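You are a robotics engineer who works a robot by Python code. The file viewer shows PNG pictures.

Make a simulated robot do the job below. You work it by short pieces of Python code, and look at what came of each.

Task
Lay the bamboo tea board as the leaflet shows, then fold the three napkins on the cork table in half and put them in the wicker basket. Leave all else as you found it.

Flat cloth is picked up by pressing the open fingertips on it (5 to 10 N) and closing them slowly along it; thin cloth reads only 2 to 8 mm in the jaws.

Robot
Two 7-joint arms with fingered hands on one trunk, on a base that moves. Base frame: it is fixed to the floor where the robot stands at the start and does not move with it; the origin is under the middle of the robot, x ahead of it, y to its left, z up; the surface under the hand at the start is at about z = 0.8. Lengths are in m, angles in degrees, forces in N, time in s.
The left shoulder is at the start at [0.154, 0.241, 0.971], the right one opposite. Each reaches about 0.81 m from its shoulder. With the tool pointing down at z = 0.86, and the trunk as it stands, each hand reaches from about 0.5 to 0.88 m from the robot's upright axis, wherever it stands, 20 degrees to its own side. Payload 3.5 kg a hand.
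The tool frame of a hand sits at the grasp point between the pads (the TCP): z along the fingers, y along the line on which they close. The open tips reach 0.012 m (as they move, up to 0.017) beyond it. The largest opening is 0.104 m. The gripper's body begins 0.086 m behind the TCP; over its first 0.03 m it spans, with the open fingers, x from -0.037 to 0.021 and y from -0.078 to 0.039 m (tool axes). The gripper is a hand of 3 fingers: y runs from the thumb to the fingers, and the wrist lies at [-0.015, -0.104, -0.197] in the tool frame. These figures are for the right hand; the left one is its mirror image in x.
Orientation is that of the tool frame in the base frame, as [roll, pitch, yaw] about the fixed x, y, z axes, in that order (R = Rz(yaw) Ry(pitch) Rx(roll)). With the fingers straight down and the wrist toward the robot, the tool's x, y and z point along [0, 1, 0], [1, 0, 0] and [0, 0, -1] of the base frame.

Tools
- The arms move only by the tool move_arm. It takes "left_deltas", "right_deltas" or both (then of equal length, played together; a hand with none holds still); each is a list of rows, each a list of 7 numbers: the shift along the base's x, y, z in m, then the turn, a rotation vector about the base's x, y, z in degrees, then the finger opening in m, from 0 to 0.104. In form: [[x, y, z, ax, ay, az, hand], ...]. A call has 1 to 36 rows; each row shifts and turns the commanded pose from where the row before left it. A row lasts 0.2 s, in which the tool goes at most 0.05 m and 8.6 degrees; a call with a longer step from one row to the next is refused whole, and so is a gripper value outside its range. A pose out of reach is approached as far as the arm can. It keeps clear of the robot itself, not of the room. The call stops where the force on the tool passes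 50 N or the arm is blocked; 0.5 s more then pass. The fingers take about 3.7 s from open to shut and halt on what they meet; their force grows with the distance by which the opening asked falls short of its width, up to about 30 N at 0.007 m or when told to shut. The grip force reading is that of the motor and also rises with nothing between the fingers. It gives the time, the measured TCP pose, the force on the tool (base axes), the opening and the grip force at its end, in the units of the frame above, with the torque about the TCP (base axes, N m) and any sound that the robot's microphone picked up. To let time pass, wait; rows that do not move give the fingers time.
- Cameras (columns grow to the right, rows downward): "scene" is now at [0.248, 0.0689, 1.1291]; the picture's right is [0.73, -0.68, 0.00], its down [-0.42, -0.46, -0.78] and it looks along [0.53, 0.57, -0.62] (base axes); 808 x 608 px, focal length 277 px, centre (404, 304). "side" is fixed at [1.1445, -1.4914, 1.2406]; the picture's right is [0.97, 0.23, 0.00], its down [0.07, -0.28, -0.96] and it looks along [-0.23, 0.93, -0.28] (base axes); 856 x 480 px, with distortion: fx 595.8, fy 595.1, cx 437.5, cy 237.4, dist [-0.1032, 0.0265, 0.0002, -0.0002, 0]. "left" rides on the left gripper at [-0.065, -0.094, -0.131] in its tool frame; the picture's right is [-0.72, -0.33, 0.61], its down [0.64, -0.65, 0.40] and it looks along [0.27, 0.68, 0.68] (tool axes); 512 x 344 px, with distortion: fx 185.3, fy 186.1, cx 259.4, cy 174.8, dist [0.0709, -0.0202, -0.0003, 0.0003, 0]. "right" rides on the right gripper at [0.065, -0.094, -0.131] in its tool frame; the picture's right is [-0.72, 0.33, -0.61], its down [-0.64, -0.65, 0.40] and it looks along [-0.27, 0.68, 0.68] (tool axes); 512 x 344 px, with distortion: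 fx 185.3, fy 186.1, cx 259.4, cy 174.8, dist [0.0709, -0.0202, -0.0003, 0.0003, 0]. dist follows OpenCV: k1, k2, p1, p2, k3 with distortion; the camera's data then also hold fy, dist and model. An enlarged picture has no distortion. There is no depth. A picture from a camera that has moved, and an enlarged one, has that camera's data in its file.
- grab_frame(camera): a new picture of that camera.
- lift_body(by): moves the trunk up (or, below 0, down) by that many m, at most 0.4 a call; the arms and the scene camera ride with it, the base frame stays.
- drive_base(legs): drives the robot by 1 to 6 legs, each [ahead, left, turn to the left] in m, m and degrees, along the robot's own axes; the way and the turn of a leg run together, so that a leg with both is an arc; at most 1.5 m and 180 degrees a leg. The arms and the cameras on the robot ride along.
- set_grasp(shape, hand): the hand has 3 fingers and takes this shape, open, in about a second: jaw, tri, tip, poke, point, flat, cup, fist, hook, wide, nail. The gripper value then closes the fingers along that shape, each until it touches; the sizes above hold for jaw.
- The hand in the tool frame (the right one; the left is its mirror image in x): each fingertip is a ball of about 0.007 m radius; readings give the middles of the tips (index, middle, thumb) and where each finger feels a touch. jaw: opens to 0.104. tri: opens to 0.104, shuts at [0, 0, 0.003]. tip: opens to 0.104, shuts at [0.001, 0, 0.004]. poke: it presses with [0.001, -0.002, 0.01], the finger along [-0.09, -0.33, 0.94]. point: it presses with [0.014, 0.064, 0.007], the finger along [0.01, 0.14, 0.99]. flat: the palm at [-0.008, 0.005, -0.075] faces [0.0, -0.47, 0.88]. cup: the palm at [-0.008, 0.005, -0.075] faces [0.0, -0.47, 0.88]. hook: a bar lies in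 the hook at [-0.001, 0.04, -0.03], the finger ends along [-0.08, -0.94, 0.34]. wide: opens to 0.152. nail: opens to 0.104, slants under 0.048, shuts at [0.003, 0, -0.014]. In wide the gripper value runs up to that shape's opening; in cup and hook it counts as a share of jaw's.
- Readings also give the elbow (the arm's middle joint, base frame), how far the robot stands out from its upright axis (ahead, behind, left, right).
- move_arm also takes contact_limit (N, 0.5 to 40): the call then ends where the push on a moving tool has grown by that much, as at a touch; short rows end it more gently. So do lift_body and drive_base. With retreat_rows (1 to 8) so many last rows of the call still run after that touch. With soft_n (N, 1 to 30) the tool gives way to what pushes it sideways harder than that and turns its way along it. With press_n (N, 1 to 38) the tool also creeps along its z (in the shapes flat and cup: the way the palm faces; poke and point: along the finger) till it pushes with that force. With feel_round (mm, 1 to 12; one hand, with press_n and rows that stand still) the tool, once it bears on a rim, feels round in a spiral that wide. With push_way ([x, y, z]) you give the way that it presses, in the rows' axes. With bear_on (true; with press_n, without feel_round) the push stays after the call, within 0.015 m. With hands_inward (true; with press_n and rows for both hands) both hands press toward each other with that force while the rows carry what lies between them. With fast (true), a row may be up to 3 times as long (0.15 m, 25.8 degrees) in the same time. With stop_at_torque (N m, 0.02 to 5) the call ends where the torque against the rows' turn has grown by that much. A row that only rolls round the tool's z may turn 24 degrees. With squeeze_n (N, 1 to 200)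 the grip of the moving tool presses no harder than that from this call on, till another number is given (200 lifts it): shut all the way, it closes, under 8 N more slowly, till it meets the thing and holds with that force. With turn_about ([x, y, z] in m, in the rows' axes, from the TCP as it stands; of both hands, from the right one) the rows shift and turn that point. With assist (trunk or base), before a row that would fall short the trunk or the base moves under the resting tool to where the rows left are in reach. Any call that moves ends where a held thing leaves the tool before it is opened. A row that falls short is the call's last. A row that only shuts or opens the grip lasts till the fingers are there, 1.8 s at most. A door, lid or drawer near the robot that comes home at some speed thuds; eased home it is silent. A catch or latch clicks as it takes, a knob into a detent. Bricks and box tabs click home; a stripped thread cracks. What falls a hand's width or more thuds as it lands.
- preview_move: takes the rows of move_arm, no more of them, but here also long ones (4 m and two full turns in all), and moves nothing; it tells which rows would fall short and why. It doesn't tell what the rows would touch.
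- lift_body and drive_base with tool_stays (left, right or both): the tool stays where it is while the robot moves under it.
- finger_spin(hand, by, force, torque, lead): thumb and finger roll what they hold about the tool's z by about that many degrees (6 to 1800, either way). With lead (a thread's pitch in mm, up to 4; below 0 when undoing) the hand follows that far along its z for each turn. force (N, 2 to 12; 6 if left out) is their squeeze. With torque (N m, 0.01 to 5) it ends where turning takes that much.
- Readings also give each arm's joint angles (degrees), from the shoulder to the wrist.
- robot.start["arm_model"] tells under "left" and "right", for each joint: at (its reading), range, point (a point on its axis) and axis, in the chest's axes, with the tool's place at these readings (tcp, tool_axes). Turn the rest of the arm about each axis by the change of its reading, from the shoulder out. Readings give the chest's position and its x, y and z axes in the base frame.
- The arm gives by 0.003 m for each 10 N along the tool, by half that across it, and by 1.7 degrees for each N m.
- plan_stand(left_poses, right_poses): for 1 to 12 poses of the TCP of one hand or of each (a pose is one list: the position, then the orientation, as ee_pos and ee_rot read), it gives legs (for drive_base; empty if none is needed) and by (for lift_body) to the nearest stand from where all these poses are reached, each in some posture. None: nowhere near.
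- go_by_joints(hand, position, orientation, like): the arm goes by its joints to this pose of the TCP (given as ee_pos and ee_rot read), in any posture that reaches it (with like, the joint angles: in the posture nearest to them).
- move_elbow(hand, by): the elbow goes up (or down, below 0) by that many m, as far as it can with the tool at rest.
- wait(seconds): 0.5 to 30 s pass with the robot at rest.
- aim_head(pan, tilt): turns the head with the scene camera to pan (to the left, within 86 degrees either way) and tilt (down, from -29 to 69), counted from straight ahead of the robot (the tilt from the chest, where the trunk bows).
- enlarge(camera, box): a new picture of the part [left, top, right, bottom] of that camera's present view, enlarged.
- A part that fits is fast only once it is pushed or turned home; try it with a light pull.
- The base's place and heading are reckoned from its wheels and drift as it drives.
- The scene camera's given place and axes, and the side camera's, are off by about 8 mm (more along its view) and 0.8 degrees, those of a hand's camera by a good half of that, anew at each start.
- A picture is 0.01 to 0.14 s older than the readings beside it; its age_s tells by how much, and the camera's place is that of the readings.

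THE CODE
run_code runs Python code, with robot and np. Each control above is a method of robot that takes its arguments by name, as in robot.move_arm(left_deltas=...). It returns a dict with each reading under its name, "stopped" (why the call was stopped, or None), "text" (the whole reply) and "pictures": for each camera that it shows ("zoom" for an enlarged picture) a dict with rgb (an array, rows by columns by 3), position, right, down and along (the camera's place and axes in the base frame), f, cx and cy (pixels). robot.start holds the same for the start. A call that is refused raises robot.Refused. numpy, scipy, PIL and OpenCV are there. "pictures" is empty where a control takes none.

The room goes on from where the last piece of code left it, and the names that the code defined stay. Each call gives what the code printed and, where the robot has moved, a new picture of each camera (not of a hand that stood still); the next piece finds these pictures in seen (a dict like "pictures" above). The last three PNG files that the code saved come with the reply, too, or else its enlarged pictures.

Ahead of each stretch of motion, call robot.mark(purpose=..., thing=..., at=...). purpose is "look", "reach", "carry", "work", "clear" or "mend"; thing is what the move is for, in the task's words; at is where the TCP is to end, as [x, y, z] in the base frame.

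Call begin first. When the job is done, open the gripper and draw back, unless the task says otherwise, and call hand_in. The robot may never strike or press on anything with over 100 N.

Request:
begin()

```text
The code runs in /workdir/runs/start0.
t: 0.0
left_ee_pos: [0.3735, 0.3977, 0.9312]
left_ee_rot: [-179.9, 0.0, 90.0]
left_contact_force: [0.0, 0.0, 0.0]
left_torque: [0.0, 0.0, 0.0]
left_opening: 0.1036
left_finger_force: 0.0
left_shape: jaw
left_fingertips: [[-0.0066, 0.0583, 0.0035], [0.0117, 0.0588, 0.0044], [-0.0001, -0.06, 0.0019]]
left_joint angles: [-4.6, 74.0, 82.0, 138.4, 98.5, -106.9, 34.1]
left_elbow: [0.132, 0.538, 0.9189]
right_ee_pos: [0.5402, 0.0553, 1.0307]
right_ee_rot: [179.9, 0.0, 90.0]
right_contact_force: [0.0, 0.0, 0.0]
right_torque: [0.0, 0.0, 0.0]
right_opening: 0.1036
right_finger_force: 0.1
right_shape: jaw
right_fingertips: [[0.0058, 0.0567, 0.0033], [-0.0111, 0.0587, 0.0045], [-0.0001, -0.0597, 0.002]]
right_joint angles: [149.7, 2.9, -84.1, 82.8, 89.8, -96.0, 79.9]
right_elbow: [0.391, -0.227, 1.158]
trunk travel left (down, up): [-0.073, 0.681]
robot x, y, heading: [0.0009, -0.001, 0.2]
stands out: [0.62, 0.24, 0.6, 0.3]
chest position: [0.1351, 0.0, 0.9786]
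chest axes: [[0.927, 0.0, -0.3751], [0.0, 1.0, 0.0], [0.3751, 0.0, 0.927]]
head pan, tilt: [47.0, 38.5]
at 0 s; pictures: scene, right, left, side
```

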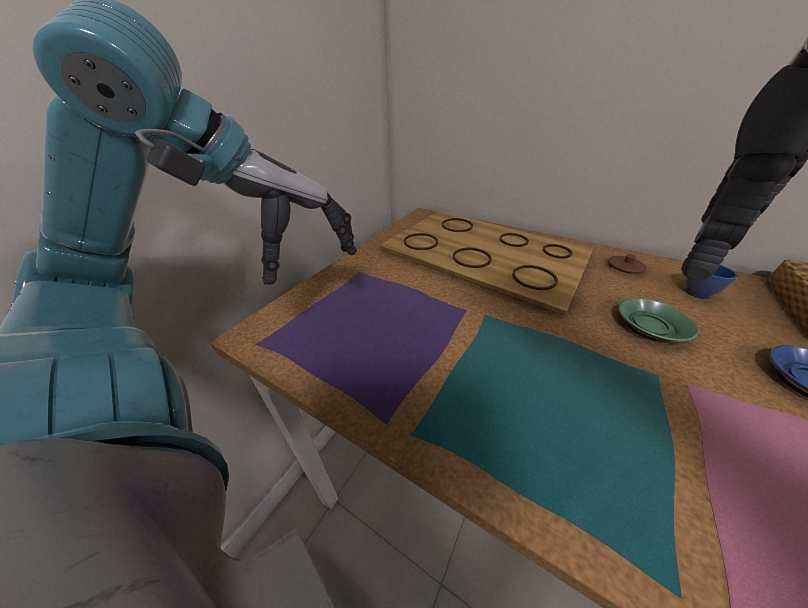

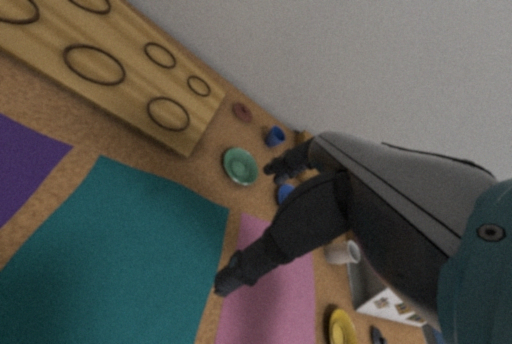

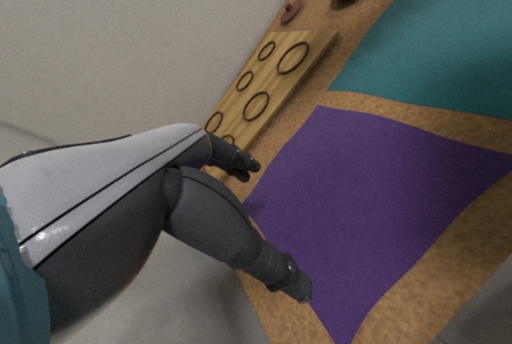

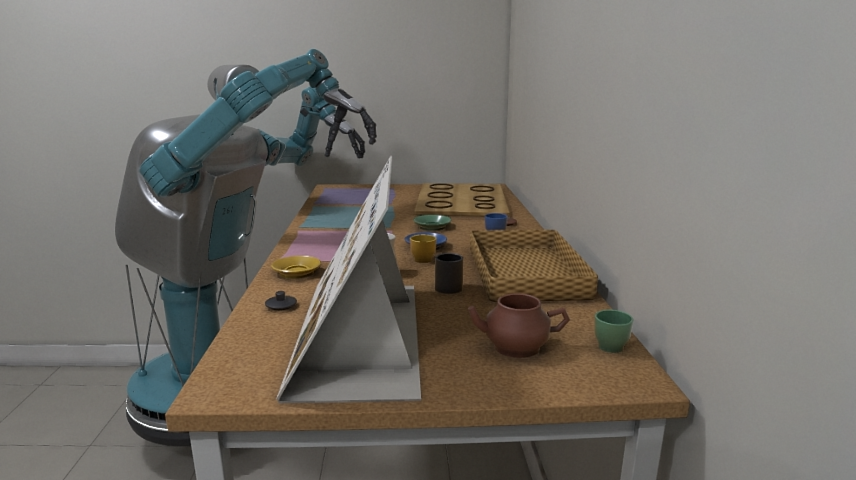

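```python
import numpy as np, cv2
from PIL import Image
np.set_printoptions(precision=4, suppress=True)
print({k:(v if k not in('pictures','arm_model','text') else '...') for k,v in robot.start.items()})
S0=robot.start['pictures']
for k,v in S0.items():
    print(k,{a:b for a,b in v.items() if a!='rgb'})
print(robot.start['arm_model'])
robot.mark(purpose="look", thing="leaflet", at=[0.5402,0.0553,1.0307])
r=robot.aim_head(pan=-45,tilt=25)
print(r['text'])
```

```text
{'stopped': None, 'text': '...', 't': 0.0, 'left_ee_pos': [0.3735, 0.3977, 0.9312], 'left_ee_rot': [-179.9, 0.0, 90.0], 'left_contact_force': [0.0, 0.0, 0.0], 'left_torque': [0.0, 0.0, 0.0], 'left_opening': 0.1036, 'left_finger_force': 0.0, 'left_shape': 'jaw', 'left_fingertips': [[-0.0066, 0.0583, 0.0035], [0.0117, 0.0588, 0.0044], [-0.0001, -0.06, 0.0019]], 'left_joint angles': [-4.6, 74.0, 82.0, 138.4, 98.5, -106.9, 34.1], 'left_elbow': [0.132, 0.538, 0.9189], 'right_ee_pos': [0.5402, 0.0553, 1.0307], 'right_ee_rot': [179.9, 0.0, 90.0], 'right_contact_force': [0.0, 0.0, 0.0], 'right_torque': [0.0, 0.0, 0.0], 'right_opening': 0.1036, 'right_finger_force': 0.1, 'right_shape': 'jaw', 'right_fingertips': [[0.0058, 0.0567, 0.0033], [-0.0111, 0.0587, 0.0045], [-0.0001, -0.0597, 0.002]], 'right_joint angles': [149.7, 2.9, -84.1, 82.8, 89.8, -96.0, 79.9], 'right_elbow': [0.391, -0.227, 1.158], 'trunk travel left (down, up)': [-0.073, 0.681], 'robot x, y, heading': [0.0009, -0.001, 0.2], 'stands out': [0.62, 0.24, 0.6, 0.3], 'chest position': [0.1351, 0.0, 0.9786], 'chest axes': [[0.927, 0.0, -0.3751], [0.0, 1.0, 0.0], [0.3751, 0.0, 0.927]], 'head pan, tilt': [47.0, 38.5], 'pictures': '...', 'arm_model': '...'}
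scene {'position': array([0.248 , 0.0689, 1.1291]), 'right': array([ 0.7314, -0.6819,  0.    ]), 'down': array([-0.4246, -0.4555, -0.7825]), 'along': array([ 0.5336,  0.5723, -0.6227]), 'f': 276.9, 'cx': 404.0, 'cy': 304.0, 'age_s': 0.033}
right {'position': array([0.446 , 0.1208, 1.1626]), 'right': array([ 0.3267, -0.7188,  0.6137]), 'down': array([-0.6518, -0.6416, -0.4045]), 'along': array([ 0.6844, -0.2678, -0.6781]), 'f': 185.3, 'cx': 259.4, 'cy': 174.8, 'fy': 186.1, 'dist': array([ 0.0709, -0.0202, -0.0003,  0.0003,  0.    ]), 'model': 'radial', 'age_s': 0.037}
left {'position': array([0.2798, 0.3326, 1.0628]), 'right': array([-0.3272, -0.7192, -0.613 ]), 'down': array([-0.6546,  0.6403, -0.4019]), 'along': array([ 0.6816,  0.2697, -0.6802]), 'f': 185.3, 'cx': 259.4, 'cy': 174.8, 'fy': 186.1, 'dist': array([ 0.0709, -0.0202, -0.0003,  0.0003,  0.    ]), 'model': 'radial', 'age_s': 0.041}
side {'position': array([ 1.1445, -1.4914,  1.2406]), 'right': array([0.972 , 0.2349, 0.    ]), 'down': array([ 0.0666, -0.2755, -0.959 ]), 'along': array([-0.2252,  0.9322, -0.2834]), 'f': 595.8, 'cx': 437.5, 'cy': 237.4, 'fy': 595.1, 'dist': array([-0.1032,  0.0265,  0.0002, -0.0002,  0.    ]), 'model': 'radial', 'age_s': 0.099}
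{'left': {'at': [-4.6, 73.99, 81.97, 138.42, 98.52, -106.88, 34.15], 'range': [[-66.0, 170.0], [-23.0, 147.0], [-147.0, 147.0], [2.0, 144.0], [-164.0, 164.0], [-115.0, 115.0], [-172.0, 172.0]], 'point': [[0.02, 0.1735, 0.0], [0.02, 0.2405, 0.0], [0.018, 0.3275, -0.0249], [0.0195, 0.5383, -0.056], [0.038, 0.5146, 0.0327], [0.0682, 0.4128, 0.1894], [0.1153, 0.4128, 0.161]], 'axis': [[0.0, -1.0, 0.0], [0.9968, 0.0, -0.0802], [0.0221, -0.9612, 0.2749], [0.9762, -0.0385, -0.2132], [-0.1596, 0.5377, -0.8279], [-0.2897, -0.8272, -0.4815], [-0.8567, -0.0002, 0.5158]], 'slides': [False, False, False, False, False, False, False], 'tcp': [0.2388, 0.3977, 0.0455], 'tool_axes': [[0.0001, 1.0, 0.0007], [0.9275, -0.0004, 0.3737], [0.3737, 0.0006, -0.9275]]}, 'right': {'at': [149.66, 2.91, -84.05, 82.75, 89.77, -96.01, 79.87], 'range': [[-66.0, 170.0], [-23.0, 147.0], [-147.0, 147.0], [2.0, 144.0], [-164.0, 164.0], [-115.0, 115.0], [-172.0, 172.0]], 'point': [[0.02, -0.1735, 0.0], [0.02, -0.2405, 0.0], [0.0657, -0.2451, 0.078], [0.1703, -0.2273, 0.2627], [0.185, -0.1451, 0.3051], [0.185, 0.0402, 0.3437], [0.2322, 0.0402, 0.3154]], 'axis': [[0.0, -1.0, 0.0], [0.863, 0.0, -0.5052], [0.5045, -0.0507, 0.8619], [-0.861, -0.1035, 0.4979], [0.0002, 0.979, 0.2038], [0.5051, -0.176, 0.8449], [0.8583, -0.0003, -0.5132]], 'slides': [False, False, False, False, False, False, False], 'tcp': [0.356, 0.0553, 0.2003], 'tool_axes': [[0.0004, 1.0, 0.0], [0.9264, -0.0003, 0.3766], [0.3766, -0.0001, -0.9264]]}}
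t: 2.1
left_ee_pos: [0.3735, 0.3977, 0.9312]
left_ee_rot: [-179.9, 0.0, 90.0]
left_contact_force: [0.1, 0.0, -0.1]
left_torque: [0.01, 0.0, 0.0]
left_opening: 0.1036
left_finger_force: 0.2
left_shape: jaw
left_fingertips: [[-0.0066, 0.0583, 0.0035], [0.0117, 0.0588, 0.0044], [-0.0001, -0.06, 0.0019]]
left_joint angles: [-4.6, 74.0, 82.0, 138.4, 98.5, -106.9, 34.1]
left_elbow: [0.132, 0.538, 0.9189]
right_ee_pos: [0.5402, 0.0553, 1.0307]
right_ee_rot: [179.9, 0.0, 90.0]
right_contact_force: [-0.2, 0.0, -0.1]
right_torque: [0.0, -0.03, 0.0]
right_opening: 0.1036
right_finger_force: 0.0
right_shape: jaw
right_fingertips: [[0.0058, 0.0567, 0.0033], [-0.0111, 0.0587, 0.0045], [-0.0001, -0.0597, 0.002]]
right_joint angles: [149.7, 2.9, -84.1, 82.8, 89.8, -96.0, 79.9]
right_elbow: [0.391, -0.227, 1.158]
trunk travel left (down, up): [-0.073, 0.681]
robot x, y, heading: [0.0009, -0.001, 0.2]
stands out: [0.62, 0.24, 0.6, 0.3]
chest position: [0.1351, 0.0, 0.9786]
chest axes: [[0.927, 0.0, -0.3751], [0.0, 1.0, 0.0], [0.3751, 0.0, 0.927]]
head pan, tilt: [-45.0, 25.1]
at 2 s; pictures: scene, side
```

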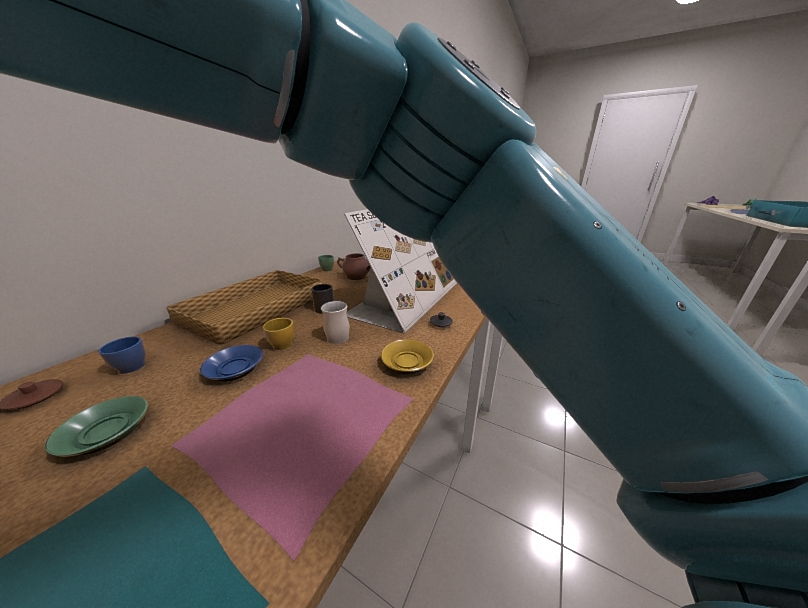

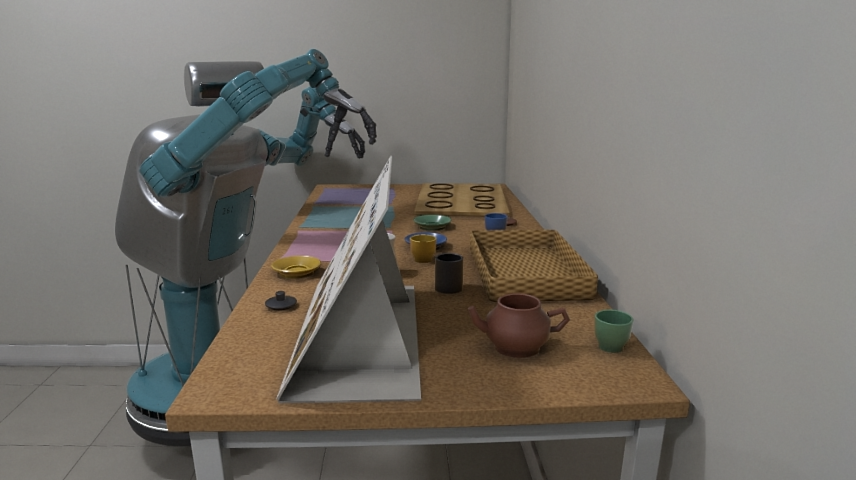

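```python
P1=seen['scene']; SD=seen['side']
print({a:b for a,b in P1.items() if a!='rgb'})
z=robot.enlarge(camera='scene',box=[335,200,470,340]); Z1=z['pictures']['zoom']; Image.fromarray(Z1['rgb']).save('z1.png')
z=robot.enlarge(camera='scene',box=[170,230,470,400]); Z2=z['pictures']['zoom']; Image.fromarray(Z2['rgb']).save('z2.png')
z=robot.enlarge(camera='side',box=[380,170,650,370]); Z3=z['pictures']['zoom']; Image.fromarray(Z3['rgb']).save('z3.png')
print(z['text']); print(Z1['rgb'].shape, Z2['rgb'].shape, Z3['rgb'].shape)
```

```text
{'position': array([ 0.2556, -0.0718,  1.1522]), 'right': array([-0.7072, -0.707 ,  0.    ]), 'down': array([-0.2995,  0.2995, -0.9059]), 'along': array([ 0.6405, -0.6406, -0.4235]), 'f': 276.9, 'cx': 404.0, 'cy': 304.0, 'age_s': 0.013}
2.35 times; it has an f, cx and cy of its own
(608, 808, 3) (608, 808, 3) (479, 856, 3)
at 2 s; pictures: z1.png, z2.png, z3.png
```

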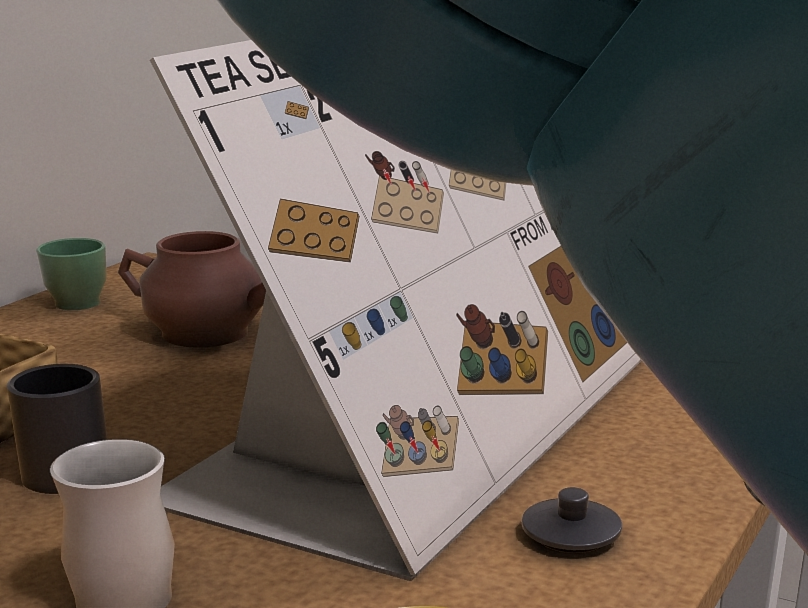

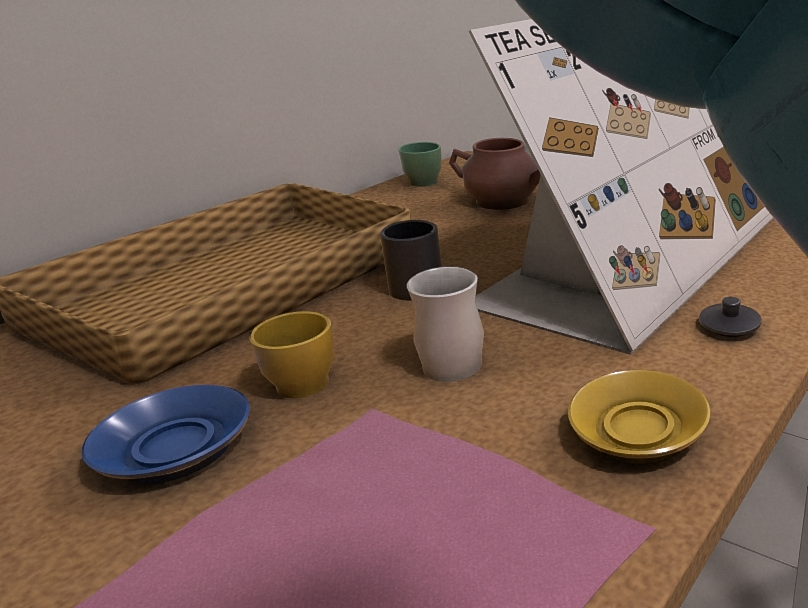

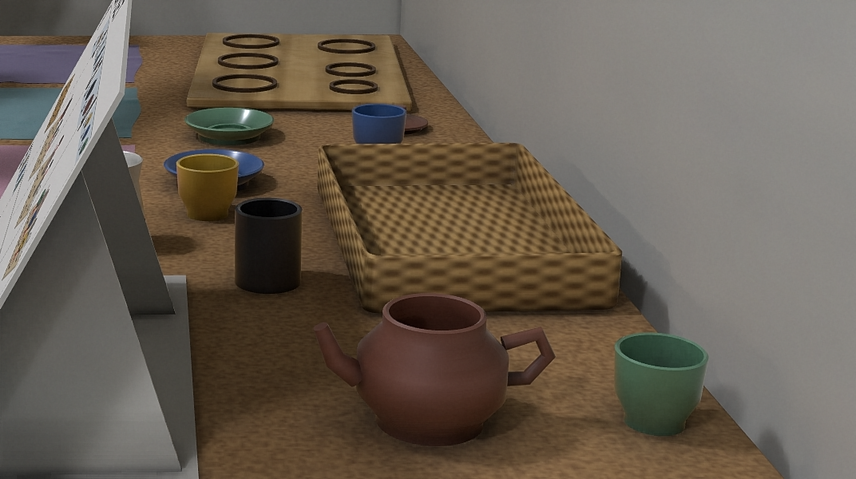

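```python
def ray(p,u,v):
    fx=p['f']; fy=p.get('fy',fx)
    if 'dist' in p and p['dist'] is not None:
        K=np.array([[fx,0,p['cx']],[0,fy,p['cy']],[0,0,1.]])
        xy=cv2.undistortPointsIter(np.array([[[u,v]]],float),K,np.array(p['dist'],float),None,None,(3,100,1e-9))[0,0]
    else: xy=[(u-p['cx'])/fx,(v-p['cy'])/fy]
    d=np.array(p['right'])*xy[0]+np.array(p['down'])*xy[1]+np.array(p['along'])
    return np.array(p['position'],float), d/np.linalg.norm(d)
def hit(p,u,v,z):
    o,d=ray(p,u,v); return o+d*(z-o[2])/d[2]
def tri(*obs):
    A=np.zeros((3,3));b=np.zeros(3);rs=[]
    for p,u,v in obs:
        o,d=ray(p,u,v); M=np.eye(3)-np.outer(d,d); A+=M; b+=M@o; rs.append((o,M))
    x=np.linalg.solve(A,b)
    return x,[round(float(np.linalg.norm(M@(x-o))),4) for o,M in rs]
def proj(p,X):
    X=np.atleast_2d(np.array(X,float))-np.array(p['position'])
    x=X@np.array(p['right']);y=X@np.array(p['down']);z=X@np.array(p['along'])
    x=x/z;y=y/z
    if 'dist' in p and p['dist'] is not None:
        k1,k2,p1,p2,k3=p['dist']; r2=x*x+y*y; f=1+k1*r2+k2*r2**2+k3*r2**3
        x,y=x*f+2*p1*x*y+p2*(r2+2*x*x), y*f+p1*(r2+2*y*y)+2*p2*x*y
    return np.stack([x*p['f']+p['cx'],y*p.get('fy',p['f'])+p['cy']],1)
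P0=S0['scene']
print('teapot rim',tri((Z1,198,241),(Z3,434,313)))
print('green cup rim',tri((Z1,71,245),(Z3,661,351)))
print('caddy rim',tri((Z1,55,377),(Z3,269,208)))
print('yellow cup rim',tri((Z2,291,328),(Z3,207,163)))
print('blue cup rim',tri((P1,122,345),(Z3,379,109)))
print('black lid knob',tri((Z1,573,493),(SD,280,293)))
print('basket corner',tri((Z2,136,338),(Z3,321,147)))
print('pink corner',tri((Z2,655,530),(SD,286,259)))
print('leaflet corner',tri((Z1,153,58),(SD,390,156)))
print('leaflet bottom',tri((Z1,414,574),(SD,279,399)))
for nm,(u,v) in dict(tl=(167,412),tr=(688,403),fl=(315,184),fr=(506,184),lb=(279,399)).items(): print(nm,hit(SD,u,v,0.8))
for nm,(u,v) in dict(c1=(211,342),c2=(418,208),e=(620,607),p1=(257,344),p2=(360,272),p3=(466,310),p4=(388,422),t1=(411,434),t2=(485,316),t3=(659,376),t4=(682,598),b1=(380,245),b2=(436,211),b3=(593,248),b4=(567,308)).items(): print(nm,hit(P0,u,v,0.8))
```

```text
teapot rim (array([ 1.0682, -0.6372,  0.8878]), [0.0014, 0.0014])
green cup rim (array([ 1.2144, -0.6026,  0.8621]), [0.0022, 0.0022])
caddy rim (array([ 0.9082, -0.4112,  0.8746]), [0.0016, 0.0016])
yellow cup rim (array([ 0.8121, -0.2491,  0.8607]), [0.0024, 0.0024])
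blue cup rim (array([ 0.9417, -0.0075,  0.8606]), [0.0009, 0.0009])
black lid knob (array([ 0.6272, -0.5771,  0.8358]), [0.0005, 0.0005])
basket corner (array([ 0.904 , -0.1588,  0.8543]), [0.0016, 0.0016])
pink corner (array([ 0.5023, -0.3313,  0.8095]), [0.0068, 0.0068])
leaflet corner (array([ 0.7971, -0.43  ,  1.0731]), [0.002, 0.002])
leaflet bottom (array([ 0.7209, -0.639 ,  0.696 ]), [0.0716, 0.0716])
tl [ 0.6375 -0.9232  0.8   ]
tr [ 1.3132 -0.7364  0.8   ]
fl [0.1776 0.5416 0.8   ]
fr [0.8781 0.7078 0.8   ]
lb [ 0.767  -0.8535  0.8   ]
c1 [0.2325 0.5129 0.8   ]
c2 [0.9202 0.7205 0.8   ]
e [ 0.3903 -0.033   0.8   ]
p1 [0.2856 0.4574 0.8   ]
p2 [0.5364 0.5223 0.8   ]
p3 [0.6021 0.2797 0.8   ]
p4 [0.3548 0.2126 0.8   ]
t1 [0.3653 0.1823 0.8   ]
t2 [0.6135 0.2459 0.8   ]
t3 [ 0.6849 -0.0005  0.8   ]
t4 [ 0.433 -0.066  0.8  ]
b1 [0.6527 0.5947 0.8   ]
b2 [0.9437 0.6601 0.8   ]
b3 [1.0407 0.2099 0.8   ]
b4 [0.7453 0.1542 0.8   ]
at 2 s; pictures: none, as the robot has not moved
```

```python
import time
from scipy.spatial.transform import Rotation as Rot
from scipy.optimize import least_squares
AM=robot.start['arm_model']
def fk(hand,q):
    m=AM[hand]; R=np.eye(3); t=np.zeros(3); pts=[]
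    for i in range(7):
        p=np.array(m['point'][i]); a=np.array(m['axis'][i]); a=a/np.linalg.norm(a)
        pts.append(R@p+t)
        Ri=Rot.from_rotvec(a*np.radians(q[i]-m['at'][i])).as_matrix()
        t=t+R@(p-Ri@p); R=R@Ri
    return R@np.array(m['tcp'])+t, R@np.array(m['tool_axes']).T, np.array(pts)
for h in('left','right'):
    print(h,fk(h,[0]*7))
def rpy(R): return Rot.from_matrix(R).as_euler('xyz',degrees=True)
def Rm(e): return Rot.from_euler('xyz',e,degrees=True).as_matrix()
for nm,pose in dict(ringTP=[0.85,0.55,0.88,180,0,105],teapot=[1.068,-0.637,0.87,180,0,105],teapot2=[1.068,-0.637,0.87,180,0,195],gc=[1.214,-0.603,0.85,180,0,195]).items():
    for h in('left','right'):
        try:
            r=robot.plan_stand(**{h+'_poses':[pose]}); print(nm,h,r if not isinstance(r,dict) else r.get('text'))
        except Exception as e: print(nm,h,e)
```

```text
left (array([-0.0153,  0.2252, -0.8004]), array([[-0.0002,  0.7985, -0.6019],
       [ 1.    ,  0.0002, -0.0001],
       [ 0.    , -0.6019, -0.7985]]), array([[ 0.02  ,  0.1735,  0.    ],
       [ 0.02  ,  0.2405,  0.    ],
       [ 0.02  ,  0.2405, -0.0905],
       [ 0.0487,  0.2405, -0.3017],
       [ 0.02  ,  0.2405, -0.3908],
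       [ 0.02  ,  0.2404, -0.5801],
       [ 0.0199,  0.2404, -0.6351]]))
right (array([-0.0153, -0.2252, -0.8003]), array([[ 0.0001,  0.7987, -0.6018],
       [ 1.    ,  0.0001,  0.0002],
       [ 0.0001, -0.6018, -0.7987]]), array([[ 0.02  , -0.1735,  0.    ],
       [ 0.02  , -0.2405,  0.    ],
       [ 0.02  , -0.2405, -0.0905],
       [ 0.0487, -0.2405, -0.3016],
       [ 0.0199, -0.2405, -0.3907],
       [ 0.0199, -0.2405, -0.58  ],
       [ 0.0199, -0.2404, -0.635 ]]))
ringTP left legs: [[0.15, 0.15, 0.0], [0.0, 0.0, -30.0]]
by: 0.1
ringTP right legs: [[0.075, 0.225, 0.0], [0.0, 0.0, 90.0]]
by: 0.0
teapot left legs: [[0.375, -0.675, 0.0], [0.0, 0.0, -15.0]]
by: 0.1
teapot right legs: [[0.3, -0.45, 0.0], [0.0, 0.0, 30.0]]
by: 0.1
teapot2 left legs: [[0.375, -0.9, 0.0], [0.0, 0.0, -30.0]]
by: 0.0
teapot2 right legs: [[0.45, -0.525, 0.0], [0.0, 0.0, 30.0]]
by: 0.2
gc left legs: [[0.45, -0.6, 0.0], [0.0, 0.0, -90.0]]
by: 0.2
gc right legs: None
by: None
at 2 s; pictures: scene, side
```

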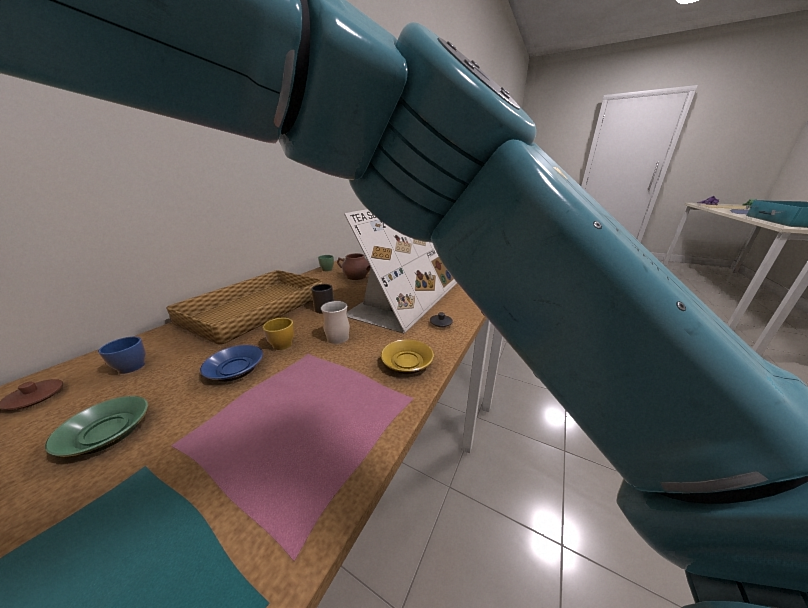

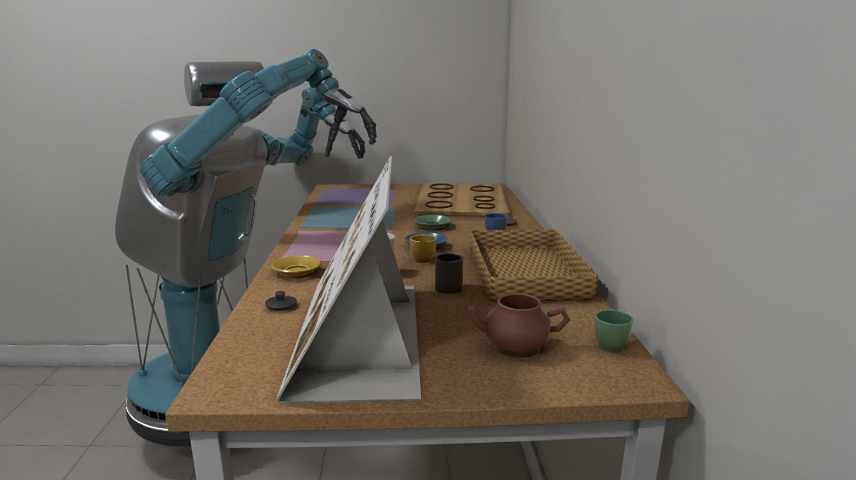

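```python
O=np.array([0.2325,0.5129,0]); th=np.radians(15.75); A=np.array([np.cos(th),np.sin(th),0]); B=np.array([-np.sin(th),np.cos(th),0])
def T(x): x=np.array(x)-O; return np.array([x@A,x@B,x[2]])
for nm,(u,v,z) in dict(w1=(232,560,0),w2=(335,432,0),leg=(330,507,0)).items(): print(nm,T(hit(P0,u,v,z)))
for nm,(u,v) in dict(w1=(60,366),w2=(5,367),base_l=(128,415),legR=(545,478)).items(): print(nm,T(hit(SD,u,v,0)))
for nm,(u,v) in dict(r1=(457,225),r2=(514,240),r3=(557,251),f1=(421,241),f2=(471,258),f3=(535,277),lid=(627,264),gs=(657,319)).items(): print(nm,T(hit(P0,u,v,0.82)))
def hitplane(p,u,v,n,c):
    o,d=ray(p,u,v); n=np.array(n,float); return o+d*(c-n@o)/(n@d)
for nm,(u,v) in dict(cf1=(266,150),cf2=(254,215),cf3=(243,262),cf4=(215,280),cb=(117,235),rodf=(247,275),colf=(219,300),colb=(165,300),basef=(200,400),baseb=(127,400)).items(): print(nm,hitplane(SD,u,v,[0,1,0],0), hitplane(SD,u,v,[0,1,0],-0.15))
z=robot.enlarge(camera='side',box=[90,30,400,460]); Image.fromarray(z['pictures']['zoom']['rgb']).save('z1.png')
Image.fromarray(P0['rgb'][180:380,350:808]).resize((1374,600),Image.LANCZOS).save('z2.png')
```

```text
w1 [-0.2276  0.1038  0.    ]
w2 [0.2311 0.1071 0.    ]
leg [ 0.0265 -0.0564  0.    ]
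w1 [-1.2248  0.1043 -0.    ]
w2 [-1.4711  0.0919  0.    ]
base_l [-0.7466 -0.2709  0.    ]
legR [ 0.7282 -0.6517  0.    ]
r1 [ 0.6064 -0.1727  0.82  ]
r2 [ 0.5926 -0.3328  0.82  ]
r3 [ 0.5856 -0.4345  0.82  ]
f1 [ 0.4657 -0.1347  0.82  ]
f2 [ 0.4483 -0.2729  0.82  ]
f3 [ 0.441  -0.4128  0.82  ]
lid [ 0.6001 -0.5745  0.82  ]
gs [ 0.4122 -0.614   0.82  ]
cf1 [0.2909 0.     1.0081] [ 0.3767 -0.15    1.0315]
cf2 [0.2355 0.     0.8171] [ 0.3269 -0.15    0.8597]
cf3 [0.1836 0.     0.6685] [ 0.2803 -0.15    0.726 ]
cf4 [0.0779 0.     0.601 ] [ 0.1852 -0.15    0.6653]
cb [-0.2738  0.      0.7219] [-0.1312 -0.15    0.7741]
rodf [0.193  0.     0.6278] [ 0.2887 -0.15    0.6894]
colf [0.0839 0.     0.535 ] [ 0.1906 -0.15    0.606 ]
colb [-0.1209  0.      0.5134] [ 0.0063 -0.15    0.5866]
basef [-0.0405  0.      0.157 ] [ 0.0787 -0.15    0.266 ]
baseb [-0.3537  0.      0.1035] [-0.203  -0.15    0.2179]
at 2 s; pictures: z1.png, z2.png
```

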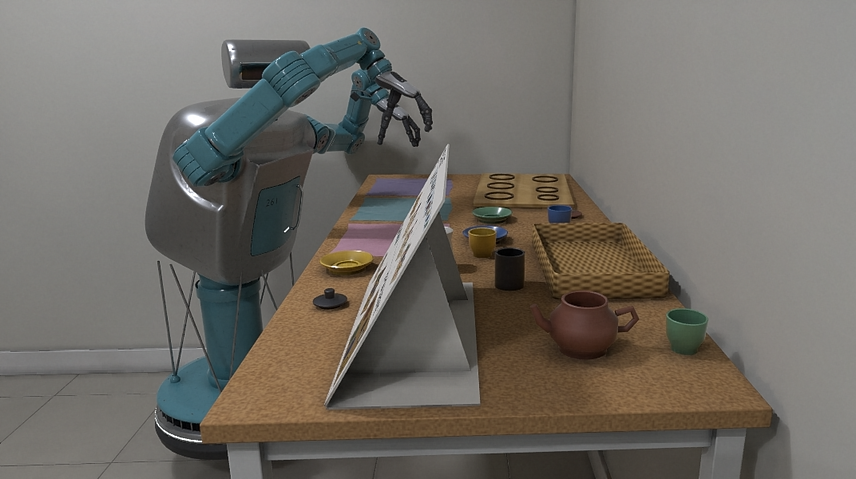

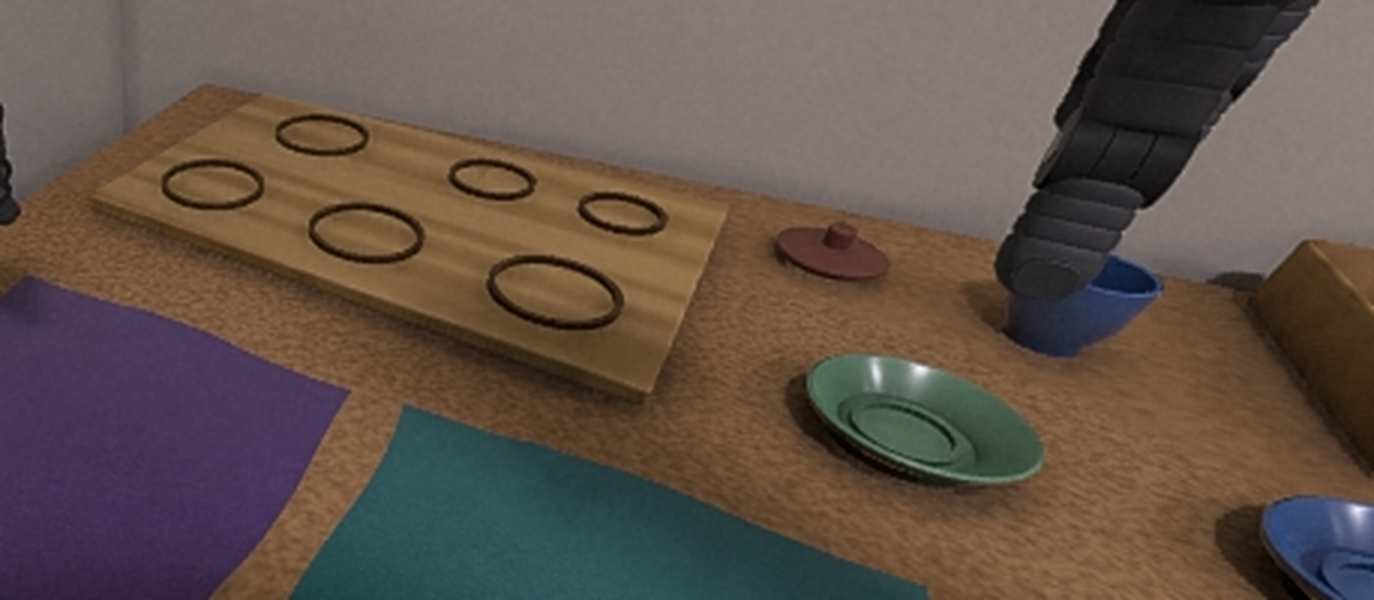

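```python
def brief(r,hands=('left','right')):
    s=f"t={r['t']} stopped={r['stopped']} base={r.get('robot x, y, heading')} chest={r.get('chest position')} head={r.get('head pan, tilt')}"
    for h in hands:
        s+=f"\n {h}: pos={r[h+'_ee_pos']} rot={r[h+'_ee_rot']} F={r[h+'_contact_force']} M={r[h+'_torque']} open={r[h+'_opening']} grip={r[h+'_finger_force']} q={r[h+'_joint angles']} elb={r[h+'_elbow']}"
    known=('t:','left_','right_','trunk travel','robot x','stands out','chest ','head pan')
    ex=[l for l in r['text'].split('\n') if not l.startswith(known) or 'touch' in l]
    if ex: s+='\n '+' | '.join(ex)
    print(s)
robot.mark(purpose="look", thing="leaflet", at=[0.69,-0.59,1.28])
r=robot.drive_base(legs=[[0.074,-0.809,15.5]]); brief(r)
r=robot.lift_body(by=0.25); brief(r); print(r['chest axes'],r['stands out'],r['trunk travel left (down, up)'])
L=r
```

```text
t=6.3 stopped=None base=[0.1725, -0.7952, 14.4] chest=[0.3034, -0.7637, 0.9786] head=[-45.0, 25.1]
 left: pos=[0.4357, -0.3193, 0.9316] rot=[-179.9, -0.1, 104.3] F=[-0.1, -0.3, -0.4] M=[0.03, -0.06, 0.0] open=0.1036 grip=0.1 q=[-4.6, 74.0, 82.0, 138.4, 98.5, -106.9, 34.2] elb=[0.167, -0.242, 0.919]
 right: pos=[0.6824, -0.6097, 1.0308] rot=[179.9, -0.1, 104.3] F=[0.0, -0.3, 0.4] M=[0.03, 0.03, 0.02] open=0.1036 grip=0.1 q=[149.7, 2.9, -84.0, 82.8, 89.8, -96.0, 79.9] elb=[0.608, -0.92, 1.158]
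t=10.2 stopped=None base=[0.1725, -0.7947, 14.4] chest=[0.2109, -0.7862, 1.2283] head=[-45.0, 25.1]
 left: pos=[0.4362, -0.3187, 1.1801] rot=[179.9, -0.1, 104.3] F=[-0.4, 0.0, -0.2] M=[-0.02, -0.1, -0.01] open=0.1036 grip=0.0 q=[8.9, 84.1, 36.3, 127.2, 87.0, -94.2, 33.6] elb=[0.119, -0.25, 1.213]
 right: pos=[0.6827, -0.6086, 1.2797] rot=[179.7, 0.0, 104.3] F=[0.0, 0.2, -0.2] M=[-0.04, -0.01, -0.02] open=0.1036 grip=0.0 q=[113.9, -7.4, -60.6, 59.9, 55.9, -105.3, 57.4] elb=[0.543, -0.884, 1.329]
[[0.9629, 0.2464, -0.1103], [-0.2479, 0.9688, 0.0001], [0.1068, 0.0272, 0.9939]] [0.62, 0.24, 0.61, 0.3] [-0.323, 0.431]
at 10 s; pictures: scene, right, left, side
```

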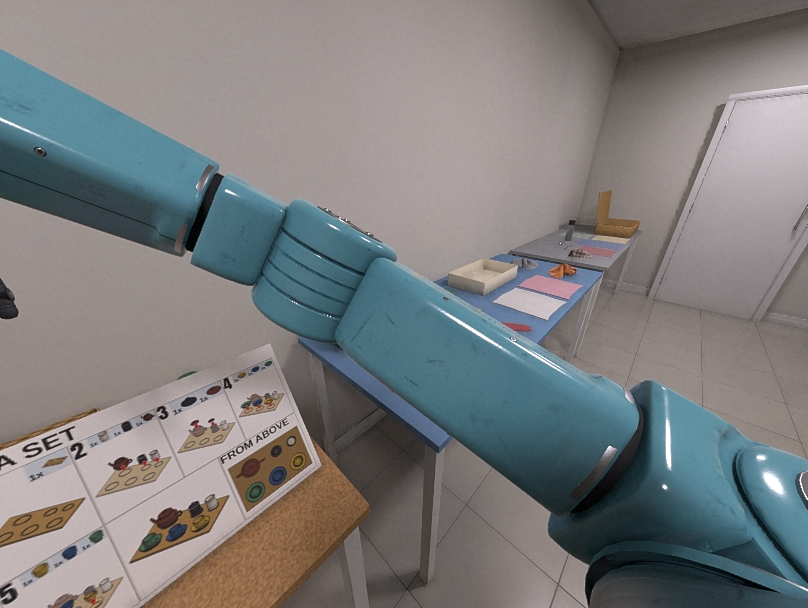

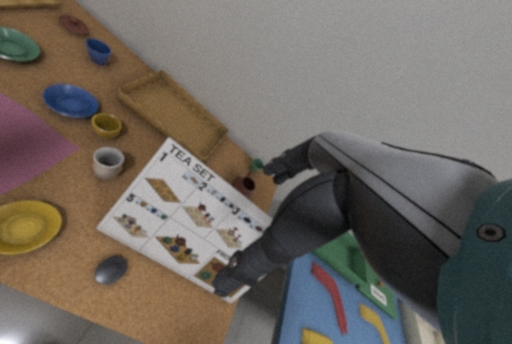

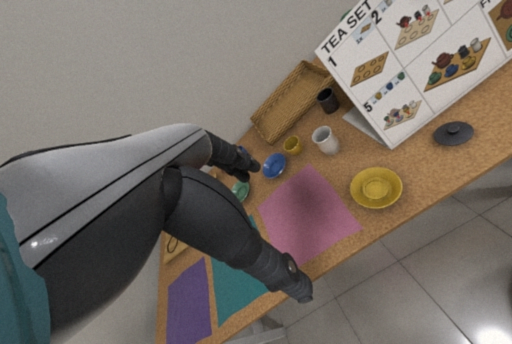

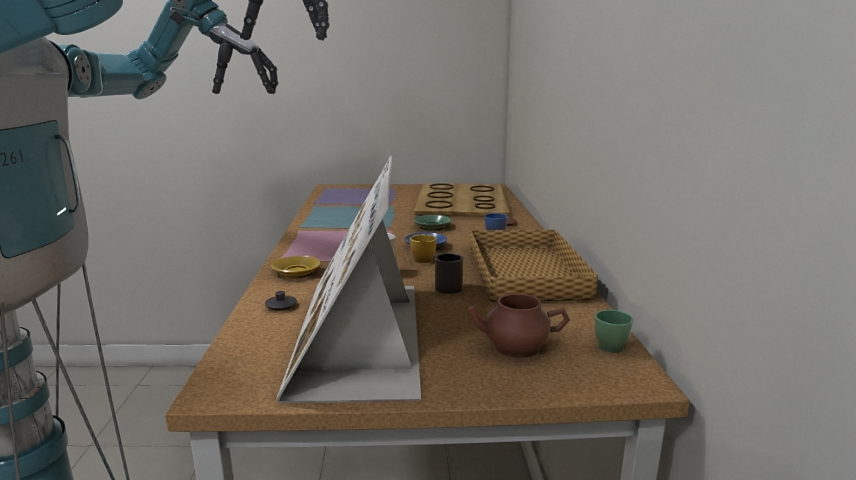

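```python
P2=seen['scene']; PL2=seen['left']; PR2=seen['right']
r=robot.aim_head(pan=-3,tilt=45)
P3=robot.grab_frame(camera='scene')['pictures']['scene']
print({a:b for a,b in P3.items() if a!='rgb'})
def zoom(cam,box,name=None):
    z=robot.enlarge(camera=cam,box=[int(b) for b in box])['pictures']['zoom']
    if name: Image.fromarray(z['rgb']).save(name)
    return z
```

```text
{'position': array([ 0.3185, -0.7632,  1.3781]), 'right': array([ 0.198 , -0.9802,  0.    ]), 'down': array([-0.6939, -0.1401, -0.7063]), 'along': array([ 0.6924,  0.1398, -0.7079]), 'f': 276.9, 'cx': 404.0, 'cy': 304.0, 'age_s': 0.027}
at 12 s; pictures: scene, side
```

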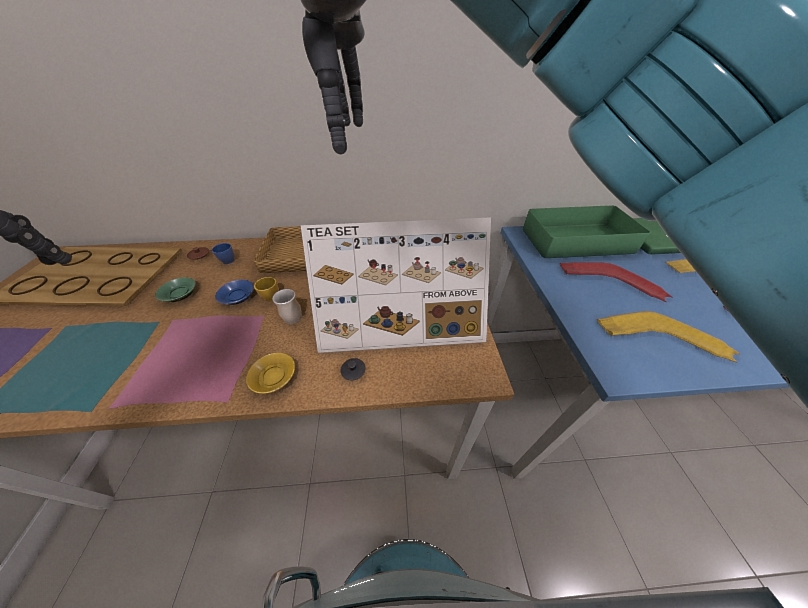

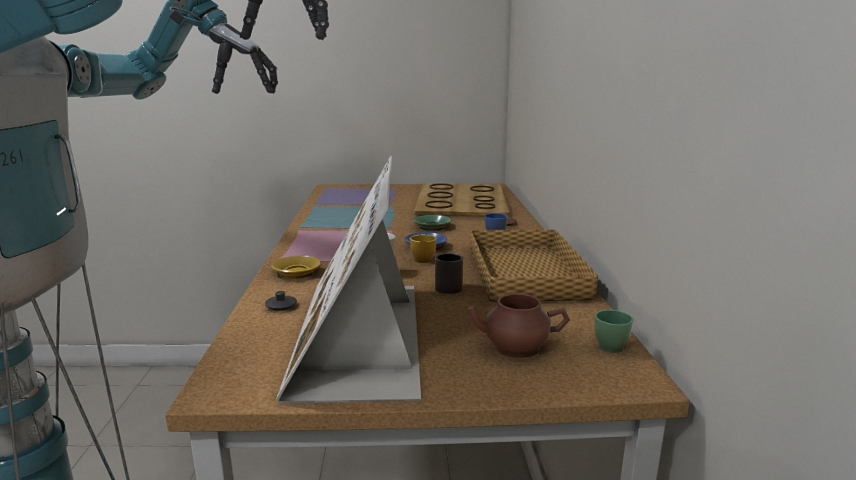

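```python
ZL0=zoom('scene',[298,212,498,358],'z1.png')
ZL1=zoom('scene',[352,226,492,296]); Image.fromarray(ZL1['rgb'][100:510]).resize((1616,820),Image.LANCZOS).save('z2.png')
ZL2=zoom('scene',[355,280,490,350]); Image.fromarray(ZL2['rgb'][100:510]).resize((1616,820),Image.LANCZOS).save('z3.png')
```

```text
at 12 s; pictures: z1.png, z2.png, z3.png
```

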